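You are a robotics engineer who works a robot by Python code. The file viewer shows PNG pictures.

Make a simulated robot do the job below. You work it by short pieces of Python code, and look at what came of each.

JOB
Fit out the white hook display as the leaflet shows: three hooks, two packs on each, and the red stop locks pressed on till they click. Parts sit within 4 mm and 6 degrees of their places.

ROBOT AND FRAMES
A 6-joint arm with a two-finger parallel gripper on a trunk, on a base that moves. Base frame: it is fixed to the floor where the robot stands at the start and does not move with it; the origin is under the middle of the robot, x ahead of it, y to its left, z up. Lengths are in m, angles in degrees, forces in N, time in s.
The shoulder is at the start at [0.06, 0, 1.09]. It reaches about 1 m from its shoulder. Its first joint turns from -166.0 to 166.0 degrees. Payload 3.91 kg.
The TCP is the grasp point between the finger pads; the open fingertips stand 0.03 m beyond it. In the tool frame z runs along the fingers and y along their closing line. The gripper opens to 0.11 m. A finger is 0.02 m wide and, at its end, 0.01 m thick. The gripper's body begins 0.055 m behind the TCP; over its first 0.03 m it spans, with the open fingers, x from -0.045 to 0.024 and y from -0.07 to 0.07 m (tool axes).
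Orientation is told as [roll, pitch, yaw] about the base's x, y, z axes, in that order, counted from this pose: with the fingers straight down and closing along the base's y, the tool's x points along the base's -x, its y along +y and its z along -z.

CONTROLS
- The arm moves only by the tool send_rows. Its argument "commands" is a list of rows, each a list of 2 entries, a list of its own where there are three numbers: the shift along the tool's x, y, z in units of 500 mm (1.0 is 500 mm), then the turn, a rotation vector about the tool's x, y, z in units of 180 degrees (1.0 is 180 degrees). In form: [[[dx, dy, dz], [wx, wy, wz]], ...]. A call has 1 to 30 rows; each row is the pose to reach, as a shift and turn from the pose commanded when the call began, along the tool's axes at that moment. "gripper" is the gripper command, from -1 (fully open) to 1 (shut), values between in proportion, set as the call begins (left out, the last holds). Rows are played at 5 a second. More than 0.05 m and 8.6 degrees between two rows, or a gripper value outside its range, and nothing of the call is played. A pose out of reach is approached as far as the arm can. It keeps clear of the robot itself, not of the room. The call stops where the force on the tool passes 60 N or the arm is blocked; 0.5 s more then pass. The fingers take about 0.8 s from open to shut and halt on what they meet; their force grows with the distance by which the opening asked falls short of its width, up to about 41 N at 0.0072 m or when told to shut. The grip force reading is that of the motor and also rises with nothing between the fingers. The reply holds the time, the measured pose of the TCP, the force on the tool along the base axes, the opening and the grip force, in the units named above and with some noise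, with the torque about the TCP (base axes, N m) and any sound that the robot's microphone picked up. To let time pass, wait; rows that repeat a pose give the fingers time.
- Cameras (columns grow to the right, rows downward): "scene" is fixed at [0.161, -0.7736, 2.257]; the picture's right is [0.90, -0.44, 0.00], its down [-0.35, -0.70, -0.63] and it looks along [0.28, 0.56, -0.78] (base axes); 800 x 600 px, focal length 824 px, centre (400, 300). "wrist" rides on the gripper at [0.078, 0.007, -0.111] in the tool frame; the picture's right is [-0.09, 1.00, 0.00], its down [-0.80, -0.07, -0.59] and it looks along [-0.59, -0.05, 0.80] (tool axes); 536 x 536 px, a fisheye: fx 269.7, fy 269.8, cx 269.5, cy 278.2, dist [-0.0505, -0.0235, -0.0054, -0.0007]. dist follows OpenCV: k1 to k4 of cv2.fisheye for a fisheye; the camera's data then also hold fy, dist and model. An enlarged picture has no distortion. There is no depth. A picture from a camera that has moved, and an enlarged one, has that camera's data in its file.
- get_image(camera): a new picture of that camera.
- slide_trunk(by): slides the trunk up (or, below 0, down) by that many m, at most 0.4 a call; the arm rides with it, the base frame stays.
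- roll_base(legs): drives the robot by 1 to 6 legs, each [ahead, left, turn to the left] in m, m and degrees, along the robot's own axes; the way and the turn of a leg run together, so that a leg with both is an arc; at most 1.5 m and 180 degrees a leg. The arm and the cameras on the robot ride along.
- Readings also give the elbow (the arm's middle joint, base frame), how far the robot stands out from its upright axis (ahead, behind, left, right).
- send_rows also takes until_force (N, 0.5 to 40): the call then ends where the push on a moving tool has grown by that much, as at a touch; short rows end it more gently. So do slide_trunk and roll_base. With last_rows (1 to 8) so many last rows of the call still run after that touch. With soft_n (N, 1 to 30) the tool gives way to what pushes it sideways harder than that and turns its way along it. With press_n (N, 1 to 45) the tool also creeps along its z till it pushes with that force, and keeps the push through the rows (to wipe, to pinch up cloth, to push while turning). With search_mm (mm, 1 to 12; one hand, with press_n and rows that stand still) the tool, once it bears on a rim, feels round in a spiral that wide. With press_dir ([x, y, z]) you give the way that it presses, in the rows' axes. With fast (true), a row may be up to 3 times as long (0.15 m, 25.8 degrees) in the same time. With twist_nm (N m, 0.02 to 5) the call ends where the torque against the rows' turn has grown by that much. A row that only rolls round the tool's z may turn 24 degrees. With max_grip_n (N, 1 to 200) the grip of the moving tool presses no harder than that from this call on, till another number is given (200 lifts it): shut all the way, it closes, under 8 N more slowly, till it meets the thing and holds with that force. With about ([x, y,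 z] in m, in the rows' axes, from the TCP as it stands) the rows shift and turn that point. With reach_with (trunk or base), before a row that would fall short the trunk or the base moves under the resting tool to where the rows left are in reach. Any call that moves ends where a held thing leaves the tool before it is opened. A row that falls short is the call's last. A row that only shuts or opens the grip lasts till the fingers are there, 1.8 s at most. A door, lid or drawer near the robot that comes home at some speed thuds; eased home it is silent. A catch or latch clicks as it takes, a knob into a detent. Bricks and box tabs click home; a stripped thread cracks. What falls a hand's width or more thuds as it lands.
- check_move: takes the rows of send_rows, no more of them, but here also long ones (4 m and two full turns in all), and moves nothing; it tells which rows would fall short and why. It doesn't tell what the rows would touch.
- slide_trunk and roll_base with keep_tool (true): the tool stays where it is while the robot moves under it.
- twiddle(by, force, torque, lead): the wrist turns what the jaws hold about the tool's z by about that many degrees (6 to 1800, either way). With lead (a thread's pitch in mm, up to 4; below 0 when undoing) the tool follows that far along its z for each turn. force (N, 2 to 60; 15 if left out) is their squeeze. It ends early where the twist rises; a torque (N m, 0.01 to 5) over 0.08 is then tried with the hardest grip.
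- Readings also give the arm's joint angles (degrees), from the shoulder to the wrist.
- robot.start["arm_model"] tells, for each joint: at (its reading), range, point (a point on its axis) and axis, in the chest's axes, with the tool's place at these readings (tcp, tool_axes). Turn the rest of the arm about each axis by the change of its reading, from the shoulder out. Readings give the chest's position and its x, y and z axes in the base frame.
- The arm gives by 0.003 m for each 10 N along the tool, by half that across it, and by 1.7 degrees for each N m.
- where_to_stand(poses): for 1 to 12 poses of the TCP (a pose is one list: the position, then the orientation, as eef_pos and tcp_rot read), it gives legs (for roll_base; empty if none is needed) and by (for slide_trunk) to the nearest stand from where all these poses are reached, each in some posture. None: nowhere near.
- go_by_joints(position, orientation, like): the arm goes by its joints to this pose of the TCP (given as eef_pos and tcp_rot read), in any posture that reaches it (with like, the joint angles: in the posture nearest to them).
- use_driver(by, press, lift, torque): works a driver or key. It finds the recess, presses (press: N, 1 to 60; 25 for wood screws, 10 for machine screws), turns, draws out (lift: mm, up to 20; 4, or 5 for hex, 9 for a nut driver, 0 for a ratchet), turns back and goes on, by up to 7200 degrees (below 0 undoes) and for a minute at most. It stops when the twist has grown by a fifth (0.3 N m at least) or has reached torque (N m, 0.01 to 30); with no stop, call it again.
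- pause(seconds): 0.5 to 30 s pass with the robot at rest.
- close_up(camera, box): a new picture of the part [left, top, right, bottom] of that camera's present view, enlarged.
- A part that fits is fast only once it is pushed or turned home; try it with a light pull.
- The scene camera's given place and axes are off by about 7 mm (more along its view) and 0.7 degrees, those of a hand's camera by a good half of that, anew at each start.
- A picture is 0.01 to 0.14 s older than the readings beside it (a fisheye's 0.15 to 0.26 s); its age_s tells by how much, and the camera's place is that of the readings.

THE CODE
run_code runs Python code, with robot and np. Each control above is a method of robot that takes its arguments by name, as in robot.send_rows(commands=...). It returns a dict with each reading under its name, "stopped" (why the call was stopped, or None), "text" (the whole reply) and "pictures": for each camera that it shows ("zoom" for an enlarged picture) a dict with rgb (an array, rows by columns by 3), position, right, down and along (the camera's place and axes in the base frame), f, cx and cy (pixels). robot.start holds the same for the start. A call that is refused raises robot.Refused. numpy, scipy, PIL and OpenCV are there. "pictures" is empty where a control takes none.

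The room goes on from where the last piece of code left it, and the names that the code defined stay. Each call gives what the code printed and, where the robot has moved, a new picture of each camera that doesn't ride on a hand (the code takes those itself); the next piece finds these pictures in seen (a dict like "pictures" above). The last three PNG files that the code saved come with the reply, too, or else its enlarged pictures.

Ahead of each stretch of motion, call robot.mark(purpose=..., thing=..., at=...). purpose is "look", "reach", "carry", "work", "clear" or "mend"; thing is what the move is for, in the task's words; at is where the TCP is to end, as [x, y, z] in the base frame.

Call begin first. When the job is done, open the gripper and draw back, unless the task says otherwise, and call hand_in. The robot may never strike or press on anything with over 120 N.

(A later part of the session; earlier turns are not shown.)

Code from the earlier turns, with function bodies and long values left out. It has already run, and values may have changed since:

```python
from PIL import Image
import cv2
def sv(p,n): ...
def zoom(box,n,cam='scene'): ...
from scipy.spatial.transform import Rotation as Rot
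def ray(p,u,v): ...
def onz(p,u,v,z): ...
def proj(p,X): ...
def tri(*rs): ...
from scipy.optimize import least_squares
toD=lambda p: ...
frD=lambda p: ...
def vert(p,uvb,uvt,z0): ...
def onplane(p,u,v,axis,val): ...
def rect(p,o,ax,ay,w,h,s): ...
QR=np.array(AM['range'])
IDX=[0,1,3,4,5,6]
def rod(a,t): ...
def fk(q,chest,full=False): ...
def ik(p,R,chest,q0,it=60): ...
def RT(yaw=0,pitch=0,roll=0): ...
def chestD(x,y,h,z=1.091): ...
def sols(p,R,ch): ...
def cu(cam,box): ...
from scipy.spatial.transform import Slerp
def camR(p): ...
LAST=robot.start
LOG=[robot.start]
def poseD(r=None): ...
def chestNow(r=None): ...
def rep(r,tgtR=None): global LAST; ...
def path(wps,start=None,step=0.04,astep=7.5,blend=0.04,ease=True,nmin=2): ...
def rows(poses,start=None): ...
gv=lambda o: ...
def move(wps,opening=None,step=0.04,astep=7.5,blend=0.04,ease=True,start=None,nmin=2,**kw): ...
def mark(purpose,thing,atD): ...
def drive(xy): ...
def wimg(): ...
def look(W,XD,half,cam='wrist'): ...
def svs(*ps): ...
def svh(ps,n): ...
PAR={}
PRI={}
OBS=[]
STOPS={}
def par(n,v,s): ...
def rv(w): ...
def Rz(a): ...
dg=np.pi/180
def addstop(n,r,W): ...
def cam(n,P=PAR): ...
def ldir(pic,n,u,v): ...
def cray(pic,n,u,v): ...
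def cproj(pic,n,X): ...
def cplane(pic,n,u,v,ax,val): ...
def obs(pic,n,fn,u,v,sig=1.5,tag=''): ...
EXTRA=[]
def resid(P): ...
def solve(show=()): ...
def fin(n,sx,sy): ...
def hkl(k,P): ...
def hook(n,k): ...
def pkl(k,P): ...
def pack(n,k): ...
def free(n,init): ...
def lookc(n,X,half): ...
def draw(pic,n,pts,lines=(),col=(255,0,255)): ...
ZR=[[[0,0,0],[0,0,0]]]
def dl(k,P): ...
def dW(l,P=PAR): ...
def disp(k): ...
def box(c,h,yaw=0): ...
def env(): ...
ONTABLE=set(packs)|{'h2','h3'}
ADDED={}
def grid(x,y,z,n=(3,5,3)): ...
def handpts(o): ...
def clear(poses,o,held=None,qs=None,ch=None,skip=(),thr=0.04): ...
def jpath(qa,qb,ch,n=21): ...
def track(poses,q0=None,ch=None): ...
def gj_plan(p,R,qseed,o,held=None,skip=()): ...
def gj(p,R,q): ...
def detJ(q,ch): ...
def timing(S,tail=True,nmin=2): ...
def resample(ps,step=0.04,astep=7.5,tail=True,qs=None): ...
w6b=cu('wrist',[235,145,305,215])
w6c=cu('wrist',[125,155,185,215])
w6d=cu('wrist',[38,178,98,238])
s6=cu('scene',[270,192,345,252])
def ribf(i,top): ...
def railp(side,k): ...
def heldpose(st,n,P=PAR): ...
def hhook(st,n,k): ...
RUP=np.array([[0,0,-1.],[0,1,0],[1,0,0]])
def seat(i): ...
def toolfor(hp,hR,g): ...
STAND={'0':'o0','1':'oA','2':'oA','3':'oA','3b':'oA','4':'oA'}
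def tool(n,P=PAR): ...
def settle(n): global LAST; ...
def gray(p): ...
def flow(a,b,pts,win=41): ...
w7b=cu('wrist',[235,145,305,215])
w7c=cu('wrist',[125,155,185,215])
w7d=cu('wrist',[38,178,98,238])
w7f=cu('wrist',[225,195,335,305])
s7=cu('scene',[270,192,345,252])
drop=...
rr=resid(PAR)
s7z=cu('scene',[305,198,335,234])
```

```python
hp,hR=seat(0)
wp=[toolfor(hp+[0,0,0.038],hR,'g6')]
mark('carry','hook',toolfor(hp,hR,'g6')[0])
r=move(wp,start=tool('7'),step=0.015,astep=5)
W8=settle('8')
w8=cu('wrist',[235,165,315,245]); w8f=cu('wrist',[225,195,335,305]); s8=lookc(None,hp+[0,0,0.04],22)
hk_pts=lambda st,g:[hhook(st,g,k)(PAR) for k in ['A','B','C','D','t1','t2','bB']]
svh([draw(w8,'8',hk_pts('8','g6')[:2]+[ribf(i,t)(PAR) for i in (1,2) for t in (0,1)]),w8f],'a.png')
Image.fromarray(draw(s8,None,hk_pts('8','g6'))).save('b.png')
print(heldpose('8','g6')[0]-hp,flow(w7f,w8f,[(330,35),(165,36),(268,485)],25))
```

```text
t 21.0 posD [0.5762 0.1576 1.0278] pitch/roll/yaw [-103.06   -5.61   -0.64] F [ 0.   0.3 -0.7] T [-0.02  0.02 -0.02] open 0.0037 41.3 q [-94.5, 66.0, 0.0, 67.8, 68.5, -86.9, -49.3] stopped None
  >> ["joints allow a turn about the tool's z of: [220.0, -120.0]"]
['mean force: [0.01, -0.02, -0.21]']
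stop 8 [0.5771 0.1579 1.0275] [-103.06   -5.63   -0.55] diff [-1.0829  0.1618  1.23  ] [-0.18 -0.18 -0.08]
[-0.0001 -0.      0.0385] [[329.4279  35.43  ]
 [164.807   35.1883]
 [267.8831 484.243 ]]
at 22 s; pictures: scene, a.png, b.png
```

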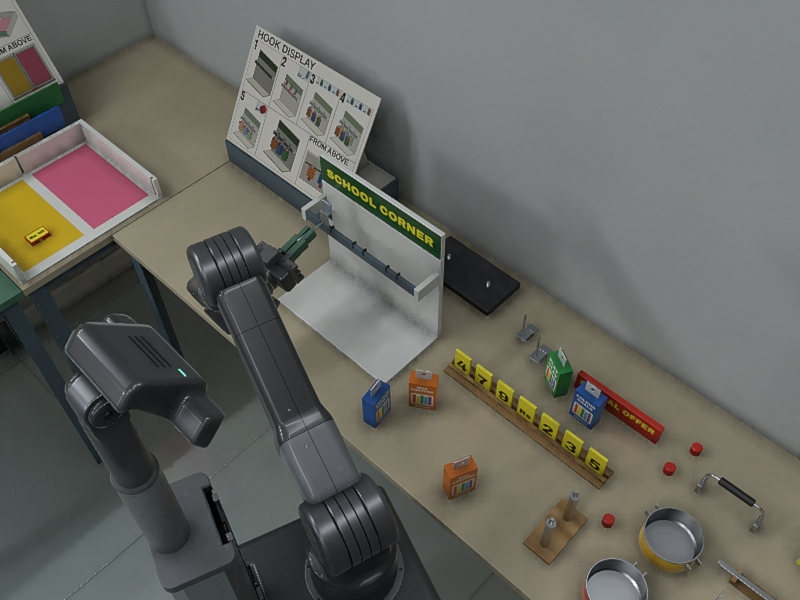

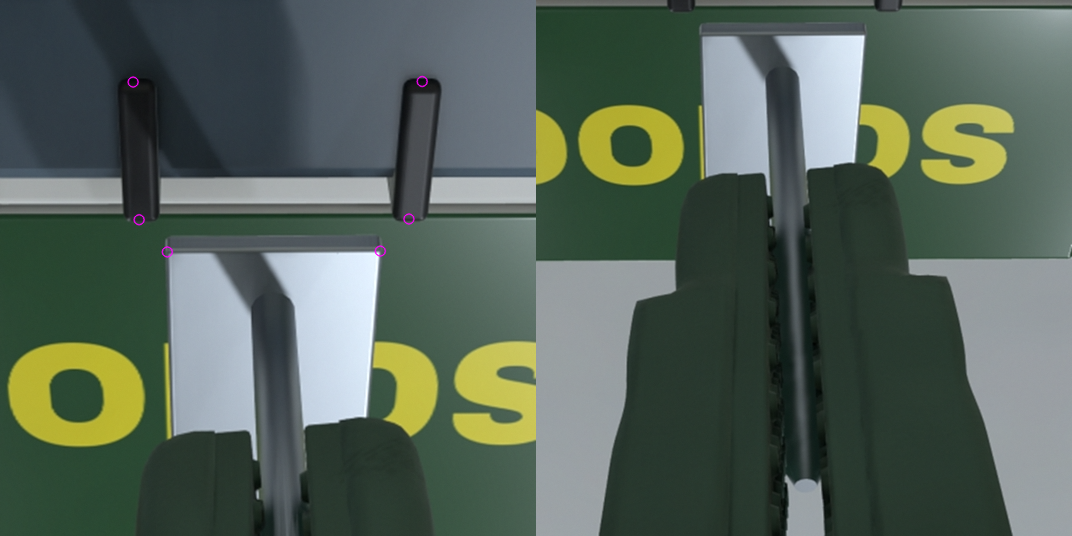

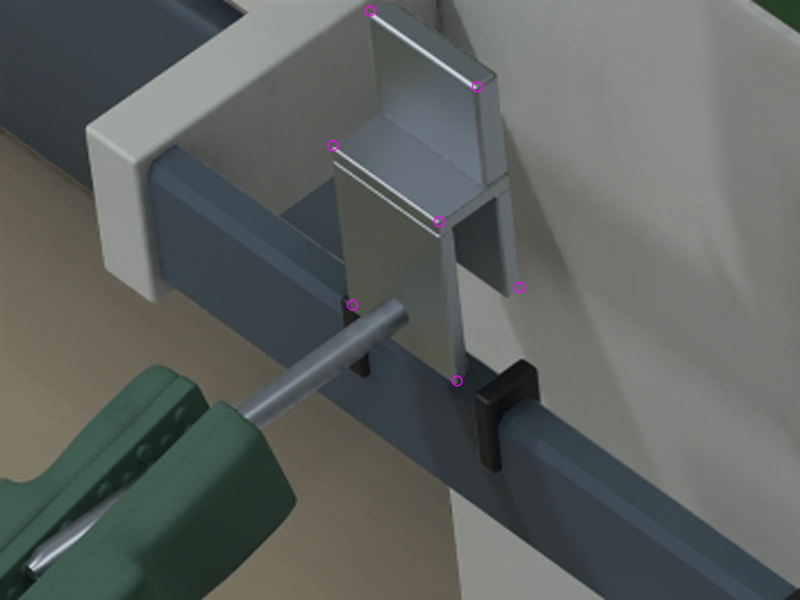

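```python
for i,t,u,v in [(2,0,136,80),(2,1,141,221),(1,0,424,79),(1,1,410,220)]: obs(w8,'8',ribf(i,t),u,v,2,tag='rib')
for k,u,v in [('B',456,381),('C',440,223),('D',333,147),('t1',370,12),('t2',477,88),('tip',32,569)]: obs(s8,None,hhook('8','g6',k),u,v,2,tag=k)
solve(['disp','st8'])
def seat(i):
    z=PAR['dd'][6]-PAR['rb'][3]-(PAR['hk'][1]-0.003)
    return dW([-0.0069,(1-i)*PAR['dd'][7],z]),Rz(PAR['disp'][2])@RUP
hp,hR=seat(0); print(heldpose('8','g6')[0]-hp)
p8,R8=tool('8'); d=hp-heldpose('8','g6')[0]
mark('carry','hook',p8+d)
r=move([(p8+[d[0],d[1],-0.004],R8),(p8+d+[0,0,-0.0007],R8)],start=(p8,R8),step=0.005,blend=0.002,until_force=3.5)
W9=settle('9'); w9f=cu('wrist',[225,195,335,305]); s9=lookc(None,hp+[0,0,0.015],22)
svh([w9f],'a.png'); Image.fromarray(draw(s9,None,hk_pts('9','g6'))).save('b.png'); print(heldpose('9','g6')[0]-hp)
```

```text
cost 79.5 n 252 []
disp [ 0.6477  0.0628 -0.3057] +- [0.0006 0.0005 0.1043]
st8 [-0.     -0.      0.0001 -0.0001  0.0002 -0.0002] +- [0.0004 0.0004 0.0004 0.0013 0.0014 0.0014]
[-0.0003 -0.0001  0.0385]
t 24.5 posD [0.5761 0.1567 0.9894] pitch/roll/yaw [-103.48   -5.65   -0.67] F [ 0.3  0.1 -0.4] T [-0.02  0.02  0.03] open 0.0037 40.8 q [-94.5, 70.5, 0.0, 66.1, 68.2, -88.2, -46.6] stopped stopped in row 10: the force on the tool changed by as much as was asked; the commanded pose now lies on the row's line, as far along as the tool got
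  >> ["joints allow a turn about the tool's z of: [210.0, -120.0]", "stopped in row 10: the force on the tool changed by as much as was asked; the commanded pose now lies on the row's line, as far along as the tool got"]
['mean force: [0.04, -0.28, 0.4]']
stop 9 [0.577  0.1575 0.9879] [-103.32   -5.35   -0.51] diff [-1.2541 -0.7118  3.2905] [-0.04 -0.05 -0.08]
[-0.0003 -0.0004 -0.0008]
at 25 s; pictures: scene, a.png, b.png
```

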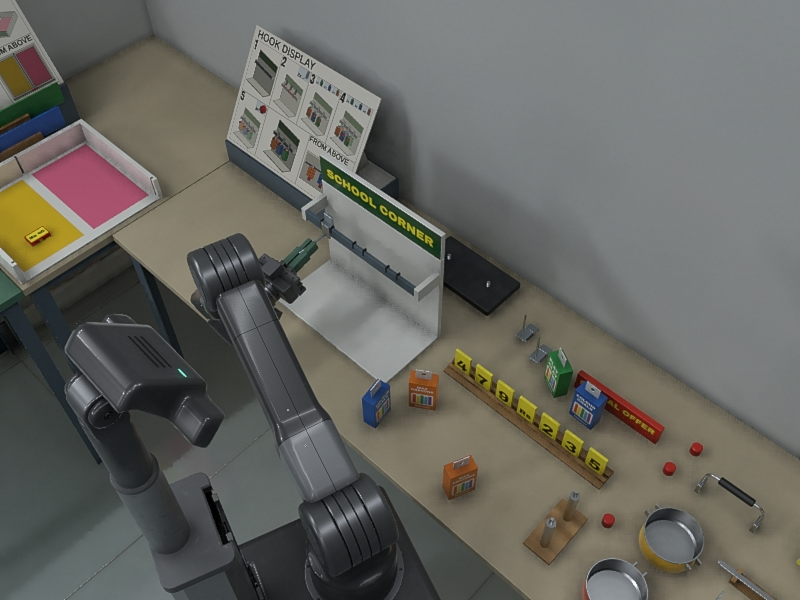

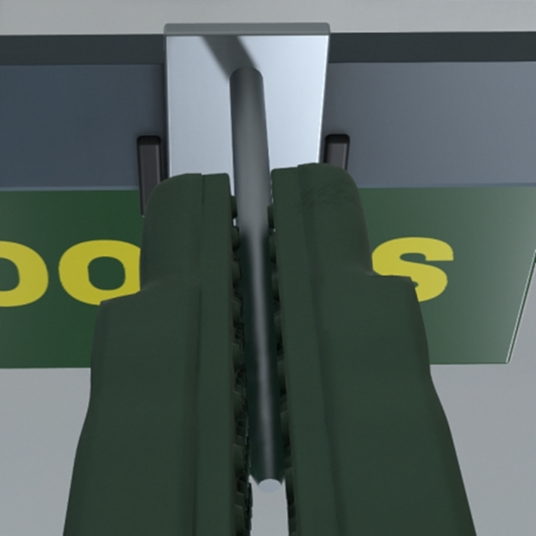

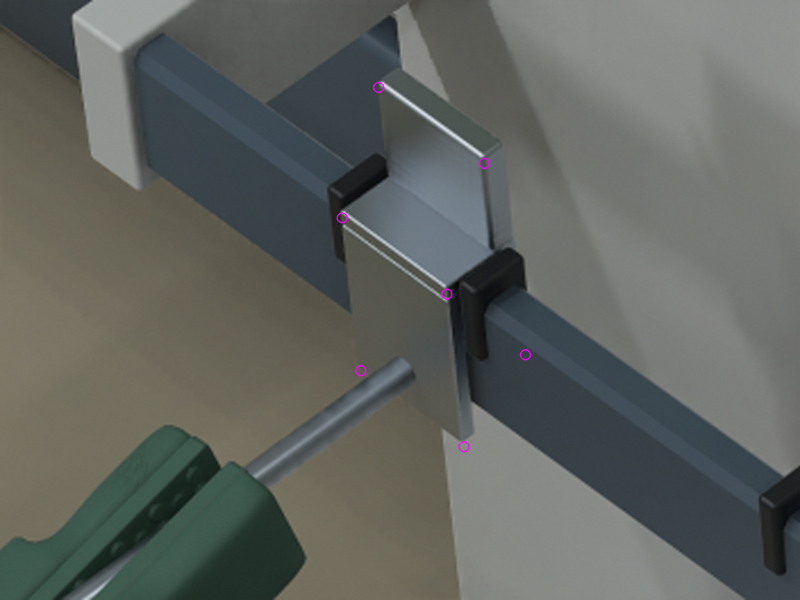

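```python
p9,R9=tool('9'); mark('work','hook',p9+[0,0,-0.002])
r=move([(p9+[0,0,-0.003],R9)],start=(p9,R9),step=0.001,ease=False,until_force=8)
s10=lookc(None,hp+[0,0,0.015],22); print(flow(s9,s10,[(446,287),(378,80),(234,462)],25)-[(446,287),(378,80),(234,462)]); sv(s10,'a.png')
```

```text
t 26.1 posD [0.578  0.1585 0.9895] pitch/roll/yaw [-103.83   -5.32   -0.65] F [0.1 0.3 5.8] T [-0.07 -0.39  0.05] open 0.0037 41.2 q [-94.4, 70.9, 0.0, 65.8, 67.9, -88.4, -46.3] stopped None
  >> ["joints allow a turn about the tool's z of: [210.0, -120.0]"]
[[-0.457   1.6711]
 [-2.0656  1.9491]
 [ 0.6524  3.0669]]
at 26 s; pictures: scene, a.png
```

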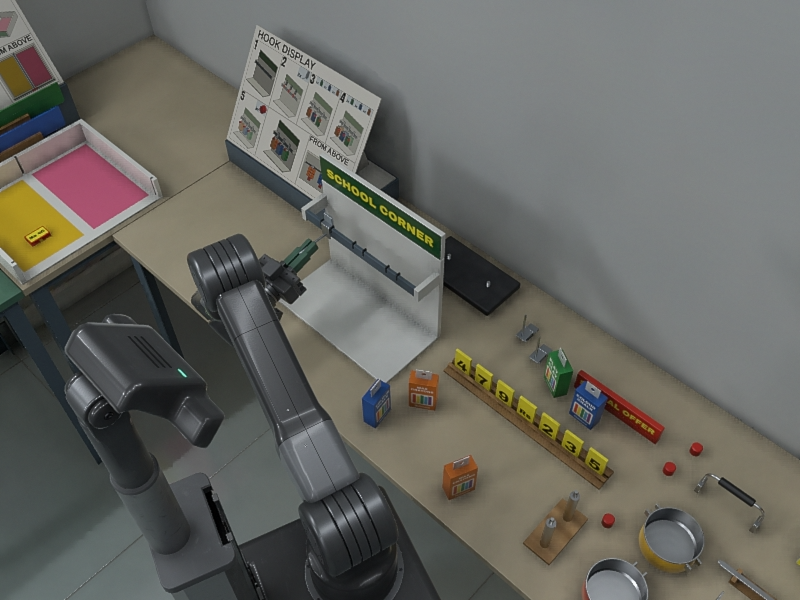

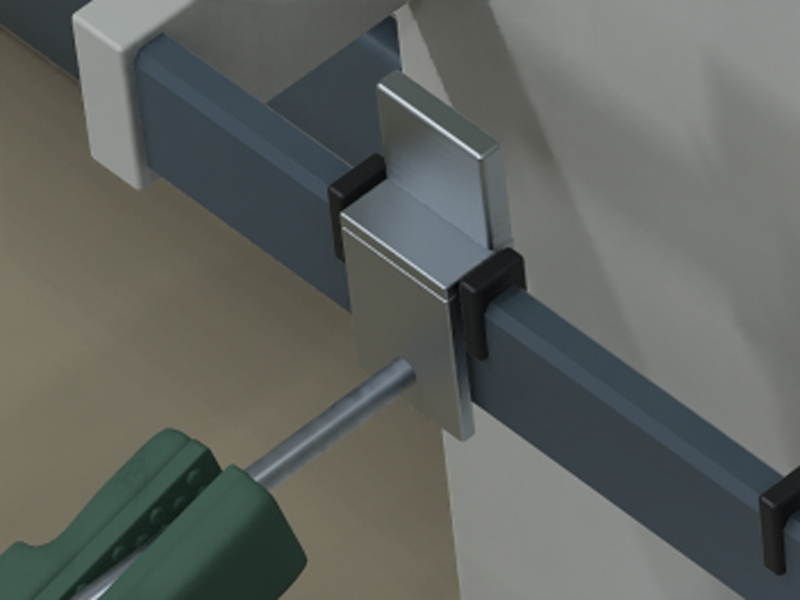

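```python
def ikpos(p,q,ch):
    q=q.copy()
    for k in range(30):
        pc,Rc,pts,axs=fk(q,ch,True); e=p-pc
        if np.linalg.norm(e)<1e-6: break
        J=np.array([np.cross(a,pc-o) for o,a in zip(pts[:3],axs[:3])]).T
        q[IDX[:3]]+=np.clip(np.degrees(np.linalg.solve(J.T@J+1e-5*np.eye(3),J.T@e)),-10,10)
    return q
def hpath(wps,start=None,step=0.045,astep=8,blend=0.06,q0=None):
    # wps: (p,R) straight; (p,R,seed) wrist joints run evenly to the posture near seed; (p,None) via point of such a stretch
    ch=chestNow(); p,R=start or poseD(); q,e=ik(p,R,ch,LAST['joint angles'] if q0 is None else q0); Q=[q]; via=[]
    for w in wps:
        if w[1] is None: via.append(np.array(w[0],float)); continue
        p1=np.array(w[0],float); R1=w[1]
        if len(w)>2:
            q1,e=ik(p1,R1,ch,q if w[2] is None else w[2],150); assert e<1e-3,('ik',e,q1)
            P=np.array([p]+via+[p1]); S=np.r_[0,np.cumsum(np.linalg.norm(np.diff(P,axis=0),axis=1))]; S/=S[-1]; qa=q.copy()
            for t in np.linspace(0,1,81)[1:]:
                q=q.copy(); q[4:]=qa[4:]+(q1[4:]-qa[4:])*t; q=ikpos(np.array([np.interp(t,S,P[:,k]) for k in range(3)]),q,ch); Q.append(q)
        else:
            sl=Slerp([0,1],Rot.from_matrix(np.array([R,R1])))
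            for t in np.linspace(0,1,31)[1:]:
                q,e=ik(p+(p1-p)*t,sl(t).as_matrix(),ch,q); assert e<1e-3,('ik',e,q); Q.append(q)
        p,R,via=p1,R1,[]
    Q=np.array(Q); ps=[fk(q,ch) for q in Q]
    ln=lambda ps,Q:np.r_[0,np.cumsum([max(np.linalg.norm(b[0]-a[0])/step,np.degrees(Rot.from_matrix(a[1].T@b[1]).magnitude())/astep,np.abs(qb-qa).max()/12,1e-5) for a,b,qa,qb in zip(ps[:-1],ps[1:],Q[:-1],Q[1:])])]
    S=ln(ps,Q); at=lambda ss,S,Q:np.array([np.interp(ss,S,Q[:,k]).mean() for k in range(7)])
    Q2=np.array([at(s+min(blend/step,s,S[-1]-s)*np.linspace(-1,1,15),S,Q) for s in np.linspace(0,S[-1],121)]); ps2=[fk(q,ch) for q in Q2]; S2=ln(ps2,Q2)
    qr=[at(np.array([s]),S2,Q2) for s in timing(S2[-1],False)]
    assert (Q2>=QR[:,0]-1e-6).all() and (Q2<=QR[:,1]+1e-6).all()
    return dict(dense=ps2,Q=Q2,poses=[fk(q,ch) for q in qr],qr=qr,start=ps2[0])
def vet(pl,o,held=None,skip=(),chk=True):
    c=clear(pl['dense'][::2],o,held,pl['Q'][::2],chestNow(),skip); tq=track(pl['poses'],pl['Q'][0]); pl['rows']=rows(pl['poses'],pl['start'])
    print('rows',len(pl['rows']),'plan end',np.round(pl['qr'][-1]),'dev',np.abs(np.array(tq)-np.array(pl['qr'])).max().round(1),robot.check_move(commands=pl['rows'][:30])['text'] if chk else ''); return c
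CMD=None
def play(pl,opening=None,**kw):
    global CMD
    if opening is not None: kw['gripper']=gv(opening)
    ps=pl['poses']; st=pl['start']
    while ps:
        r=rep(robot.send_rows(commands=rows(ps[:30],st),**kw)); st=ps[:30][-1]; ps=ps[30:]; CMD=st
        if r['stopped']: CMD=None; break
    return r
def addprong(i): 
    hp,_=seat(i); ADDED['prong%d'%i]=box(hp+[-0.038,0,0],[0.038,0.0025,0.0025]); ADDED['tab%d'%i]=box(hp+[0.007,0,0.02],[0.007,0.012,0.028])
addprong(0)
cmd=(toolfor(hp,hR,'g6')[0]+[0,0,-0.0025],R8)
h=PAR['h2']; print(h,PAR['h3'],PAR['grB']); g2=np.array([h[0]+0.039,h[1],0.831])
QV=[-35,62,0,45,0,72,14]
pl=hpath([(cmd[0]+[-0.045,0,0.03],R8),([0.53,-0.10,1.07],None),([0.62,-0.22,1.05],None),(g2+[-0.03,0,0.13],RT(),QV),(g2+[0,0,0.045],RT())],cmd); vet(pl,0.036)
print(np.round(pl['qr'][::2]))
```

```text
[ 0.83   -0.2427 -0.1155] [ 0.8039 -0.2992  1.1908] [  0.7849  -0.3684 -31.0515]
clear 61 [(('fing', 'prong0'), (0.0086, 4)), (('fing', 'h2'), (0.0178, 56)), (('fing', 'rail'), (0.0326, 0)), (('fing', 'tab0'), (0.0334, 0))]
track end [-37.  69.   0.  47.   0.  63.  16.] maxerr 0.0 max dq 11.0 min|j6| 4.0
rows 21 plan end [-37.  69.   0.  47.   0.  63.  16.] dev 0.0 every row is in reach
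[[-96.  69.   0.  67.  69. -89. -47.]
 [-97.  59.   0.  83.  67. -81. -44.]
 [-94.  47.   0.  99.  60. -66. -38.]
 [-87.  34.   0. 112.  52. -48. -31.]
 [-74.  22.   0. 120.  43. -27. -22.]
 [-58.  19.   0. 117.  33.  -6. -13.]
 [-45.  25.   0. 107.  24.  14.  -5.]
 [-40.  37.   0.  89.  15.  35.   4.]
 [-38.  51.   0.  67.   5.  55.  12.]
 [-38.  64.   0.  51.   0.  65.  16.]
 [-37.  69.   0.  47.   0.  63.  16.]]
at 26 s; pictures: scene
```

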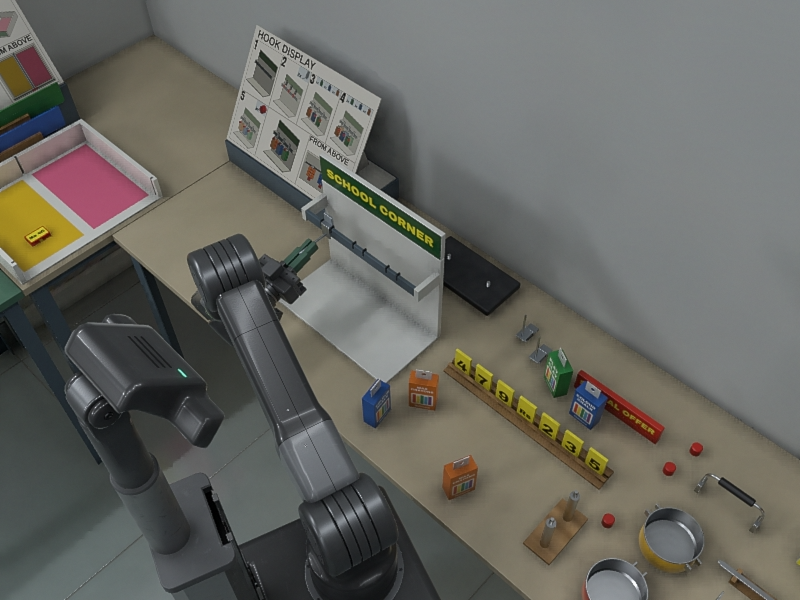

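```python
pl=hpath([(cmd[0]+[-0.055,0,0.035],R8),([0.53,-0.10,1.06],None),([0.62,-0.22,1.04],None),(g2+[-0.02,0,0.135],RT(),QV),(g2+[0,0,0.04],RT())],cmd); vet(pl,0.04)
mark('clear','hook',cmd[0]+[-0.055,0,0.035])
r=rep(robot.send_rows(commands=ZR,gripper=gv(0.04)))
W10=wimg(); addstop('10',r,W10); w10=cu('wrist',[220,190,340,310]); s10=cu('scene',[285,200,345,260])
mark('reach','hook',g2)
r=play(pl)
W11=settle('11'); w11=cu('wrist',[235,150,315,260]); w11b=lookc('11',[*PAR['h3'][:2],0.84],55); w11c=lookc('11',[*PAR['grB'][:2],0.87],60); s11=lookc(None,g2,40); s11b=cu('scene',[285,200,345,260])
svh([W11,w11],'a.png'); svh([w11b,w11c],'b.png'); svh([s11,s11b],'c.png')
```

```text
clear 61 [(('fing', 'prong0'), (0.0135, 4)), (('fing', 'h2'), (0.0223, 56)), (('fing', 'rail'), (0.0326, 0)), (('fing', 'tab0'), (0.0337, 0)), (('body', 'h2'), (0.0379, 60))]
track end [-37.  70.   0.  47.   0.  63.  16.] maxerr 0.0 max dq 11.6 min|j6| 3.5
rows 21 plan end [-37.  70.   0.  47.   0.  63.  16.] dev 0.0 every row is in reach
t 27.3 posD [0.5779 0.1583 0.9895] pitch/roll/yaw [-103.88   -5.48   -0.67] F [0.9 0.3 0.1] T [-0.02  0.03  0.  ] open 0.0398 0.1 q [-94.4, 70.8, 0.0, 65.9, 67.9, -88.5, -46.3] stopped None
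  >> ['mean force: [-0.25, -0.29, -0.03]', "joints allow a turn about the tool's z of: [210.0, -120.0]"]
stop 10 [0.5775 0.1581 0.9883] [-103.88   -5.54   -0.58] diff [0.8113 0.3296 2.4596] [-0.2  -0.02 -0.08]
t 32.6 posD [ 0.8689 -0.2407  0.87  ] pitch/roll/yaw [0.2 0.  0. ] F [ 0.2 -0.2  0.1] T [ 0.01 -0.01  0.02] open 0.0398 0.1 q [-37.6, 69.7, 0.0, 47.6, 0.2, 62.6, 16.4] stopped None
  >> ["joints allow a turn about the tool's z of: [150.0, -180.0]"]
['mean force: [-0.22, 0.2, 0.18]']
stop 11 [ 0.8689 -0.241   0.8693] [ 0.16  0.17 -0.05] diff [-0.0408  0.326   1.0909] [-0.34 -0.09  0.11]
at 33 s; pictures: scene, a.png, b.png, c.png
```

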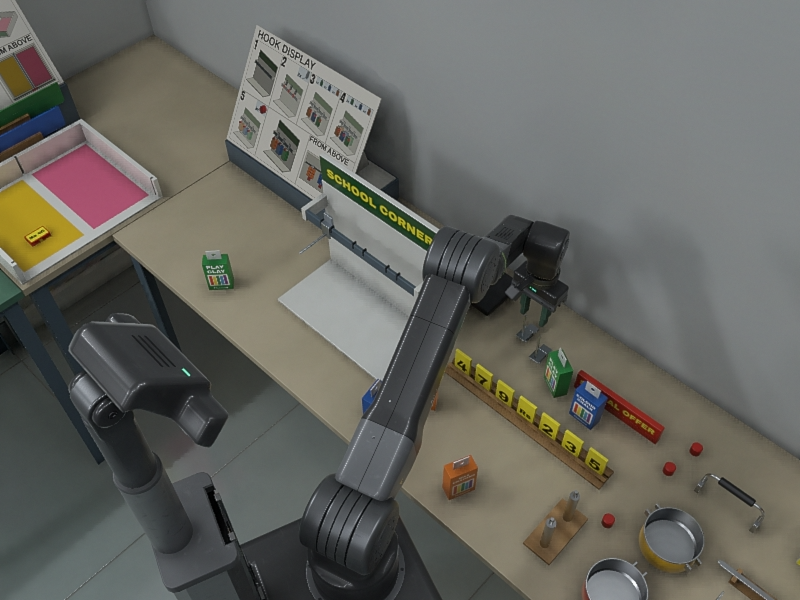

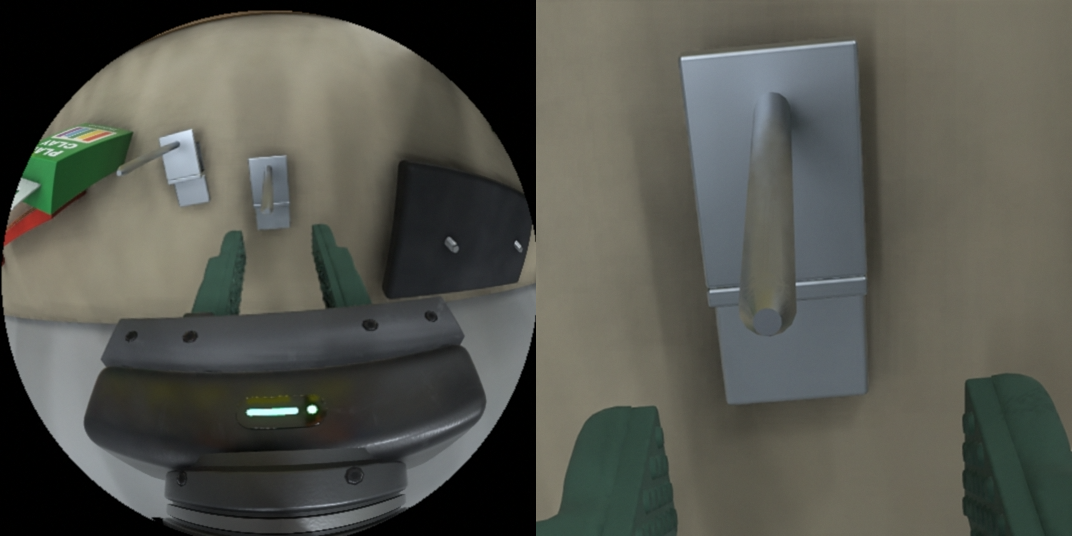

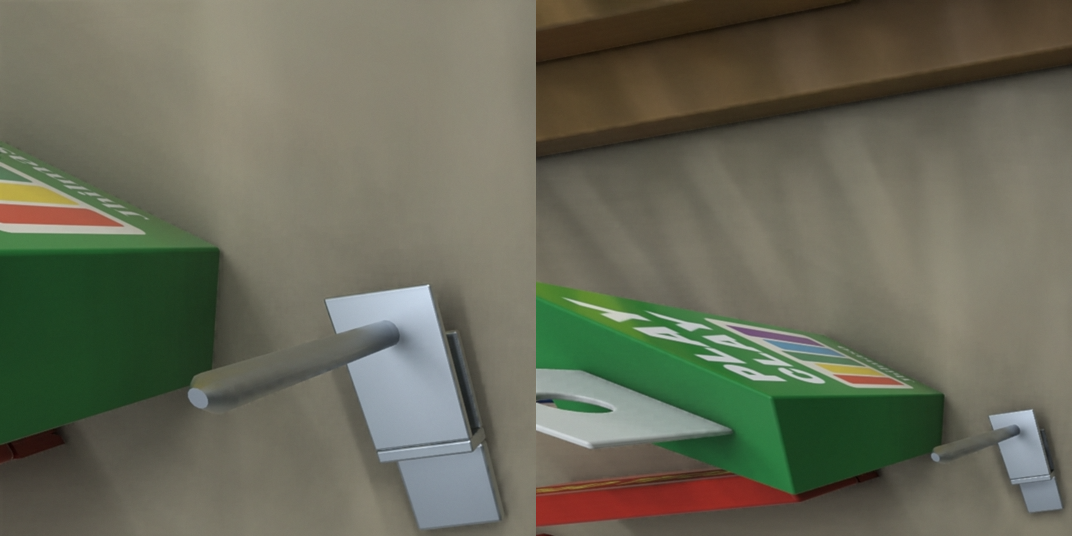

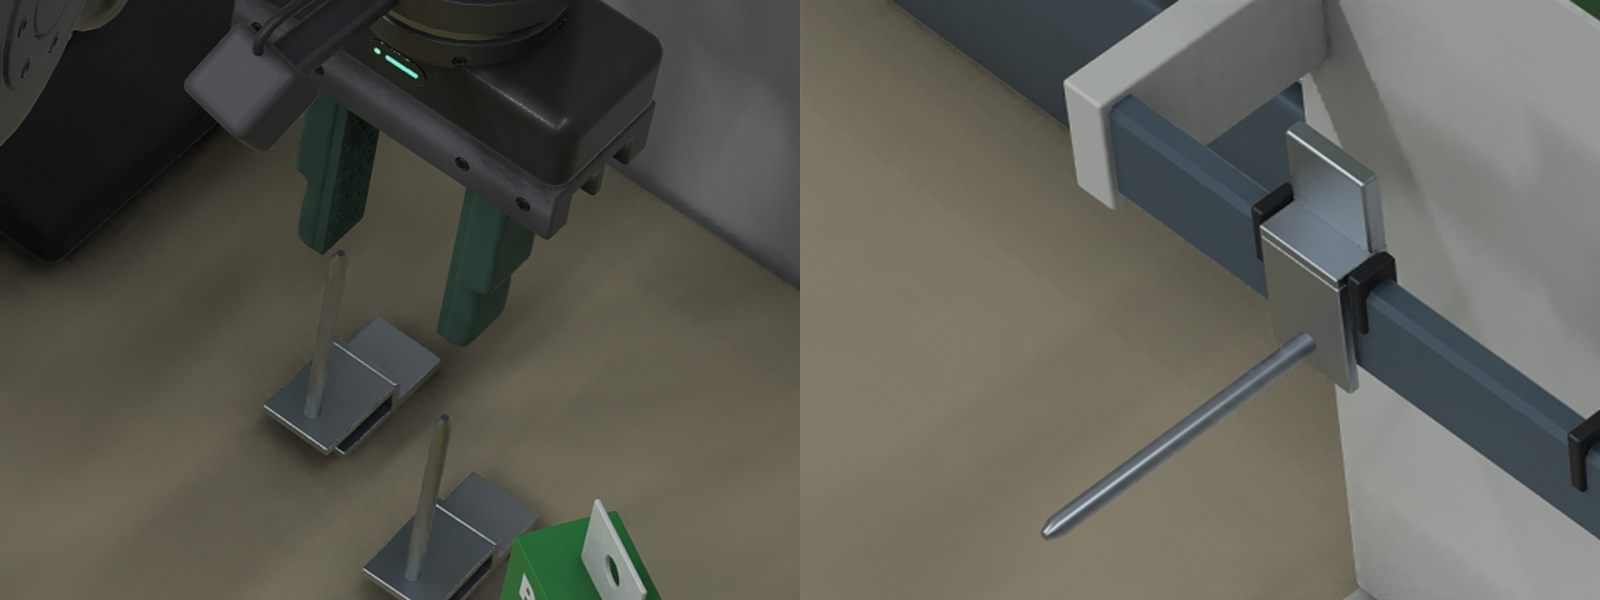

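```python
for k,u,v in [('A',856,41),('B',681,58),('C',708,307),('D',867,294),('t1',866,393),('t2',727,404),('tip',768,321)]: obs(w11,'11',hook('h2',k),u-536,v,tag=k)
for k,u,v in [('A',429,285),('B',325,299),('C',380,463),('D',472,451),('t1',500,520),('t2',418,529),('tip',198,398)]: obs(w11b,'11',hook('h3',k),u,v,tag=k)
obs(w11b,'11',pack('grB','fbl'),219,248); obs(w11c,'11',pack('grB','ftl'),772-536,397,2); obs(w11c,'11',pack('grB','btl'),796-536,495,2)
obs(w11,'11',fin('11',1,-1),657-536,405); obs(w11,'11',fin('11',1,1),965-536,380); obs(s11,None,fin('11',1,1),324,254,tag='fin'); obs(s11,None,fin('11',1,-1),436,334,tag='fin')
def mhook(n,k): return lambda P:P[n][:3]+rv(P[n][3:])@RUP@(hkl(k,P)-[0,0,P['hk'][4]])
def addmount(i):
    par('m%d'%i,[*seat(i)[0],0,0,0],[.002,.002,.002,.3*dg,2*dg,2*dg])
    def f(P):
        l=Rz(-P['disp'][2])@(mhook('m%d'%i,'C')(P)/2+mhook('m%d'%i,'D')(P)/2-dW([0,0,0],P)); return [(l[0]+0.0071)/0.0003,(l[2]-(P['dd'][6]-0.0008))/0.0004]
    EXTRA.append(f)
addmount(0)
for k,u,v in [('tip',1044,535),('C',1337,281),('D',1261,226),('t1',1288,129),('t2',1364,184),('B',1350,393)]: obs(s11b,None,mhook('m0',k),u-800,v,tag=k)
solve(['sc','wm','fin','zt','hk','h2','h3','grB','st11','m0']); print(tool('11')[0],CMD[0],mhook('m0','tip')(PAR),pack('grB','btl')(PAR))
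svh([draw(w10,'10',[mhook('m0',k)(PAR) for k in ['A','B','tip']])],'a.png')
```

```text
cost 91.9 n 279 []
sc [ 0.0089 -0.0018 -0.0081  0.0029 -0.0117 -0.001 ] +- [0.0025 0.0022 0.0021 0.0012 0.0014 0.001 ]
wm [-0.0038  0.0023 -0.001   0.0088 -0.0062  0.0035] +- [0.0002 0.0004 0.0004 0.0017 0.0011 0.0009]
fin [0.0096 0.0007 0.0296] +- [0.0001 0.0001 0.0004]
zt [0.8002] +- [0.0006]
hk [ 0.0079  0.0266  0.0476  0.0118  0.0139  0.0039  0.0753 -0.0019] +- [0.0002 0.0002 0.0002 0.     0.0003 0.0003 0.0002 0.0005]
h2 [ 0.8297 -0.2429 -0.8292] +- [0.0006 0.0005 0.219 ]
h3 [ 0.8034 -0.2994  0.7585] +- [0.0006 0.0006 0.307 ]
grB [  0.7834  -0.3686 -30.2289] +- [0.0007 0.0007 0.4747]
st11 [ 0.0002  0.0001  0.0004  0.0005 -0.0002  0.0005] +- [0.0005 0.0005 0.0004 0.0012 0.0011 0.0013]
m0 [ 0.641   0.1578  0.9961 -0.0001 -0.0066 -0.009 ] +- [0.0005 0.0005 0.0005 0.0047 0.0101 0.0089]
[ 0.8692 -0.2409  0.8697] [ 0.869  -0.2427  0.871 ] [0.5657 0.1585 0.9956] [ 0.8099 -0.3521  0.8894]
at 33 s; pictures: a.png
```

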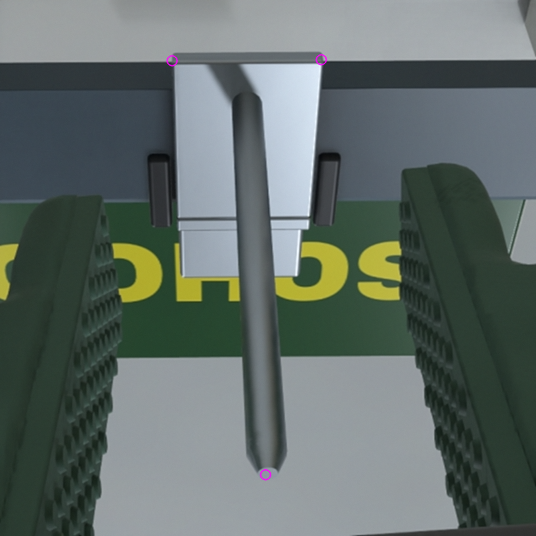

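```python
for k,u,v in [('A',323,61),('B',173,63),('tip',265,473),('t1',298,276),('t2',182,277)]: obs(w10,'10',mhook('m0',k),u,v,tag=k)
PRI['st10'][1][:3]=0.0008
h=PAR['h2']; g2=np.array([h[0],h[1],PAR['zt'][0]+0.0304])+Rz(h[2])@[0.039,0,0]
mark('reach','hook',g2)
pl=hpath([(g2+[0,0,0.02],RT(h[2])),(g2,RT(h[2]))],tool('11'),step=0.007,blend=0.005)
r=play(pl,0.034,until_force=3)
print(r['stopped'])
if not r['stopped']:
    r=rep(robot.send_rows(commands=ZR,gripper=1.0))
W12=wimg(); addstop('12',r,W12); PRI['st12'][1][:3]=0.0007; w12=cu('wrist',[225,160,325,280]); s12=lookc(None,g2,40)
sv(w12,'a.png'); sv(s12,'b.png')
```

```text
t 35.4 posD [ 0.8694 -0.2443  0.8308] pitch/roll/yaw [ 0.  -0.2 -0.6] F [-0.9 -0.1  0.5] T [0.   0.   0.03] open 0.0339 0.0 q [-37.5, 73.1, 0.0, 47.4, -0.4, 59.4, 17.0] stopped None
  >> ["joints allow a turn about the tool's z of: [150.0, -190.0]"]
None
t 36.2 posD [ 0.87   -0.2435  0.8303] pitch/roll/yaw [ 0.1 -0.2 -0.6] F [-0.6  0.6  0.1] T [0.01 0.01 0.  ] open 0.0229 41.1 q [-37.4, 73.3, 0.0, 47.1, -0.4, 59.6, 16.9] stopped None
  >> ['mean force: [-0.01, 0.24, 0.11]', "joints allow a turn about the tool's z of: [150.0, -190.0]"]
stop 12 [ 0.8703 -0.2448  0.8302] [ 0.04 -0.19 -0.59] diff [-0.6204  2.6502  0.1489] [-0.02 -0.12 -0.02]
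at 36 s; pictures: scene, a.png, b.png
```

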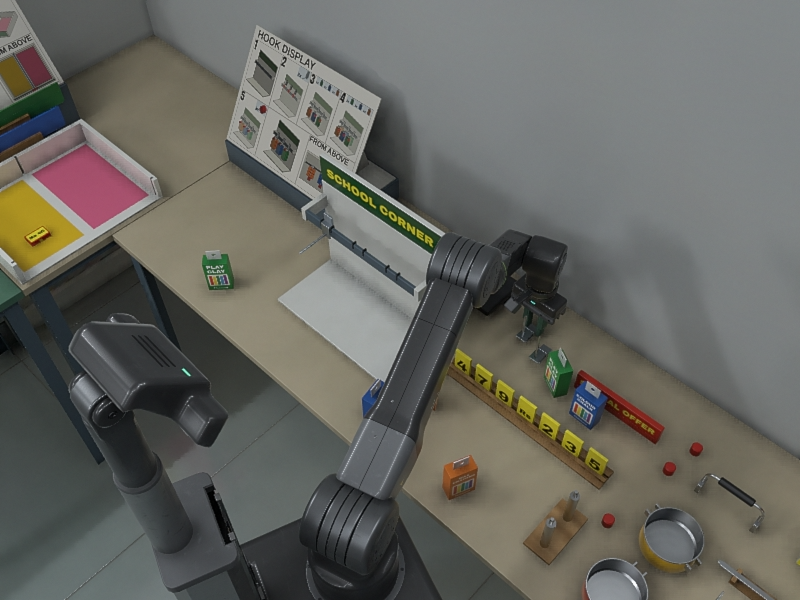

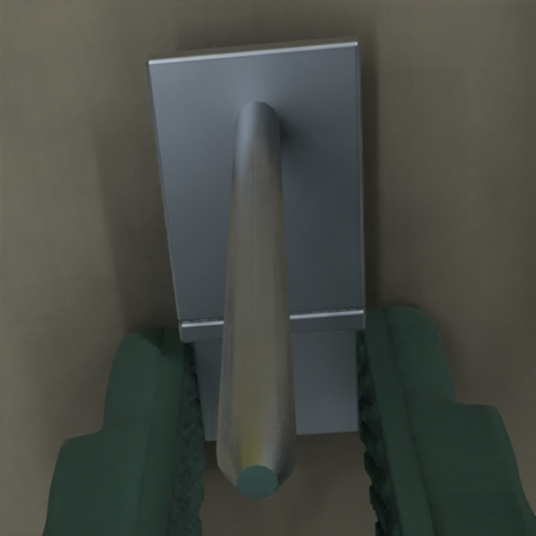

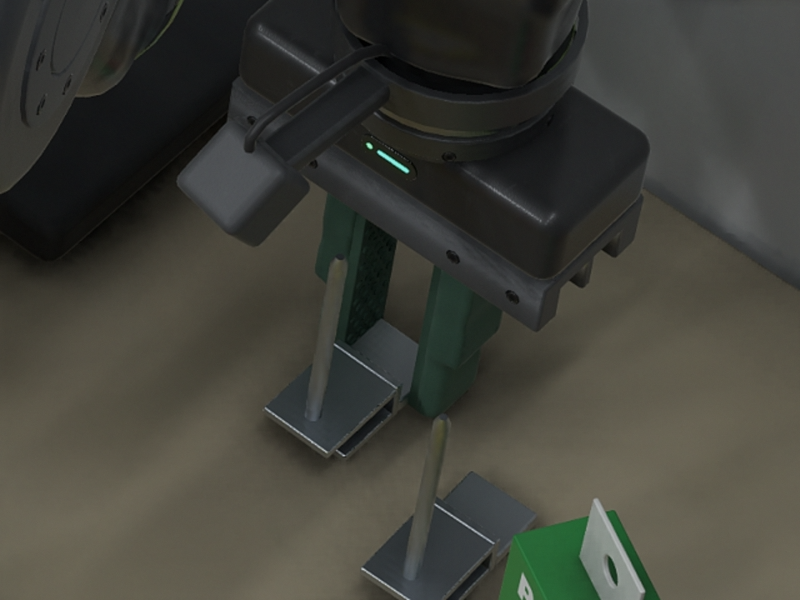

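```python
def sub(keys,i0,extra=()):
    sz=np.cumsum([0]+[len(PAR[k]) for k in keys]); m=np.concatenate([PRI[k][0] for k in keys]); s=np.concatenate([PRI[k][1] for k in keys])
    def rs(x):
        P=dict(PAR); P.update({k:(m+s*x)[sz[i]:sz[i+1]] for i,k in enumerate(keys)}); P['_c']={}; out=[]
        for n,fn,E,_ in OBS[i0:]:
            o,R=cam(n,P); d=R.T@(fn(P)-o); out.append(E@d/np.linalg.norm(d))
        return out+[np.atleast_1d(f(P)) for f in extra]
    res=least_squares(lambda x:np.concatenate(rs(x)+[x]),(np.concatenate([PAR[k] for k in keys])-m)/s,loss='soft_l1',f_scale=2.0,x_scale='jac')
    sd_=np.sqrt(np.diag(np.linalg.inv(res.jac.T@res.jac)))*s
    print('sub cost',round(res.cost,1),[(o[3],np.round(r,1).tolist()) for o,r in zip(OBS[i0:],rs(res.x)) if np.linalg.norm(r)>2.5])
    for i,k in enumerate(keys): PAR[k]=(m+s*res.x)[sz[i]:sz[i+1]]; print(' ',k,PAR[k],'+-',sd_[sz[i]:sz[i+1]])
i0=len(OBS); par('g12',[.039,0,.0165,0,0,0],[.002,.0003,.001,.5*dg,.3*dg,1*dg])
HOOKPX=[('A',358,41),('B',148,61),('C',180,343),('D',364,329),('tip',257,482)]
for k,u,v in HOOKPX: obs(w12,'12',hhook('12','g12',k),u,v,tag=k)
sub(['g12'],i0)
ONTABLE.discard('h2')
heldT=np.vstack([grid((-.009,.048),(-.012,.012),(.016,.031)),grid((.0365,.0415),(-.002,.002),(-.06,.016),(2,2,8))])
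hp,hR=seat(1); pre=toolfor(hp+[0,0,0.040],hR,'g12'); print(pre)
QH=[-88,55,0,85,72,-78,-35]
pl=hpath([(CMD[0]+[0,0,0.07],CMD[1]),(CMD[0]+[-0.04,0,0.15],CMD[1]),([0.63,-0.21,1.06],None),([0.56,-0.09,1.085],None),(pre[0]+[-0.045,0,0.012],pre[1],QH),pre],CMD); c=vet(pl,0.023,heldT)
```

```text
sub cost 4.2 []
  g12 [ 0.0404  0.0003  0.016  -0.0038 -0.0075  0.0126] +- [0.0002 0.0001 0.0005 0.0017 0.0025 0.0046]
(array([0.6249, 0.0632, 1.0764]), array([[-0.0077,  0.0104,  0.9999],
       [-0.0125,  0.9999, -0.0105],
       [-0.9999, -0.0126, -0.0075]]))
clear 61 [(('held', 'table'), (0.0, 0)), (('fing', 'table'), (0.0004, 0)), (('held', 'rail'), (0.0058, 60)), (('body', 'h3'), (0.0374, 0))]
track end [-86.  50.   0.  82.  73. -72. -46.] maxerr 0.0 max dq 11.3 min|j6| 2.9
rows 20 plan end [-86.  50.   0.  82.  73. -72. -46.] dev 0.1 every row is in reach
at 36 s; pictures: scene
```

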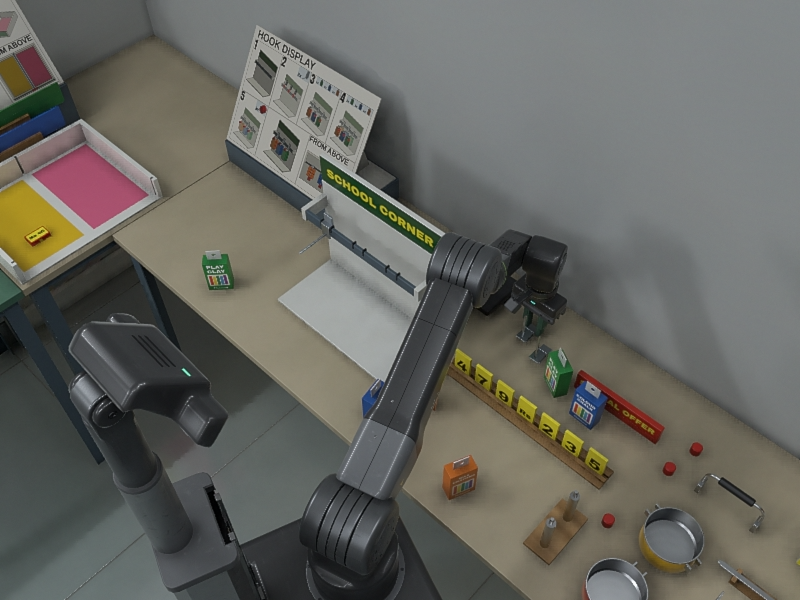

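```python
mark('carry','hook',toolfor(hp,hR,'g12')[0])
r=play(pl)
W13=settle('13'); w13=cu('wrist',[225,160,325,280]); w13b=lookc('13',hp+[0,0,0.026],36); s13=lookc(None,hp+[0,0,0.04],22)
print(flow(w12,w13,[x[1:] for x in HOOKPX],21))
svh([w13,draw(w13b,'13',hk_pts('13','g12')[:2]+[ribf(i,t)(PAR) for i in (3,4) for t in (0,1)])],'a.png')
Image.fromarray(draw(s13,None,hk_pts('13','g12'))).save('b.png'); print(heldpose('13','g12')[0]-hp)
```

```text
t 40.6 posD [0.6249 0.063  1.0747] pitch/roll/yaw [-89.65  -0.72  -0.7 ] F [-0.3 -0.1 -1. ] T [-0.03 -0.01  0.01] open 0.0225 41.1 q [-86.2, 50.4, 0.0, 82.1, 73.1, -72.0, -45.5] stopped None
  >> ["joints allow a turn about the tool's z of: [210.0, -120.0]"]
['mean force: [-0.06, 0.07, -0.1]']
stop 13 [0.6241 0.0627 1.0741] [-89.66  -0.72  -0.41] diff [0.7118 1.1343 1.6952] [-0.17 -0.08 -0.04]
[[190.138   74.7498]
 [208.1708  34.889 ]
 [142.5435 333.3481]
 [527.0227 498.7972]
 [283.5303 575.6799]]
[-0.0007 -0.0005  0.0377]
at 41 s; pictures: scene, a.png, b.png
```

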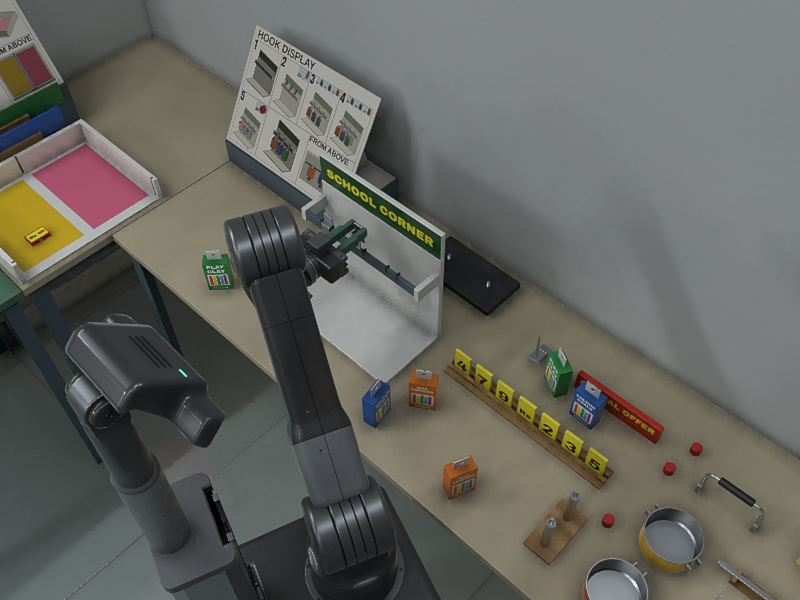

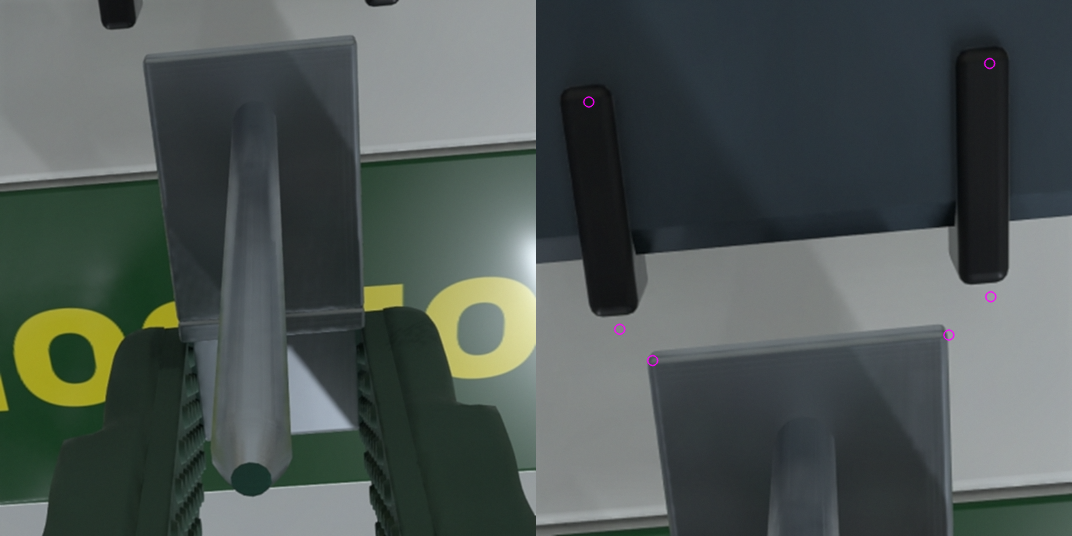

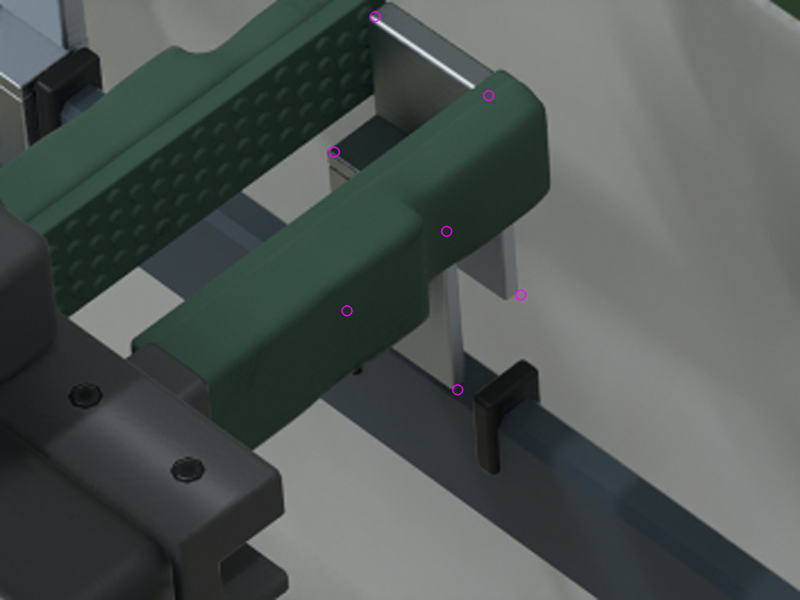

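```python
i0=len(OBS); par('g13',[.0404,0,.016,0,0,0],[.001,.0003,.0007,.5*dg,.7*dg,1*dg]); PRI['st13'][1][:3]=0.001
for k,u,v in [('A',356,41),('B',144,61),('C',180,342),('D',363,329),('tip',251,479)]: obs(w13,'13',hhook('13','g13',k),u,v,tag=k)
for i,t,u,v in [(4,0,585,87),(4,1,615,316),(3,0,982,48),(3,1,984,283)]: obs(w13b,'13',ribf(i,t),u-536,v,2,tag='rib')
for k,u,v in [('B',452,388),('D',329,152),('t1',372,16)]: obs(s13,None,hhook('13','g13',k),u,v,2,tag=k)
sub(['g13','st13'],i0)
def rel(st,g,hp,hR): 
    a,b=heldpose(st,g); print('offset mm',(a-hp)*1000,'deg',Rot.from_matrix(b@hR.T).as_rotvec()/dg)
rel('13','g13',hp,hR)
```

```text
sub cost 3.9 []
  g13 [ 0.0405  0.0001  0.016  -0.0052 -0.01    0.0103] +- [0.0001 0.0001 0.0003 0.0016 0.0021 0.0041]
  st13 [-0.0008  0.0004  0.0009  0.0003  0.0003 -0.0001] +- [0.0004 0.0001 0.0001 0.0013 0.0014 0.0014]
offset mm [-1.4848 -0.3381 38.5493] deg [-0.1195 -0.2163  0.2601]
at 41 s; pictures: none, as the robot has not moved
```

```python
pl=hpath([toolfor(hp+[0,0,0.030],hR,'g13'),toolfor(hp+[0,0,-0.002],hR,'g13')],tool('13'),step=0.005,blend=0.002)
r=play(pl,until_force=6)
W14=wimg(); addstop('14',r,W14); w14=cu('wrist',[225,160,325,280]); s14=lookc(None,hp+[0,0,0.015],22)
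sv(w14,'a.png'); Image.fromarray(draw(s14,None,[hp+hR@(hkl(k,PAR)-[0,0,PAR['hk'][4]]) for k in ['B','D','t1']])).save('b.png'); rel('14','g13',hp,hR)
```

```text
t 43.4 posD [0.625  0.0634 1.0375] pitch/roll/yaw [-89.83  -0.57  -1.  ] F [-0.2  0.7  5.3] T [ 0.09 -0.08  0.01] open 0.0225 41.3 q [-86.2, 55.2, 0.0, 81.4, 72.1, -73.6, -41.3] stopped None
  >> ["joints allow a turn about the tool's z of: [210.0, -130.0]"]
stop 14 [0.6247 0.0627 1.0366] [-89.87  -0.56  -0.87] diff [0.644  1.3943 1.8887] [-0.26 -0.1   0.03]
offset mm [ 0.0984 -0.6548  0.2006] deg [ 0.0278 -0.4451 -0.1909]
at 43 s; pictures: scene, a.png, b.png
```

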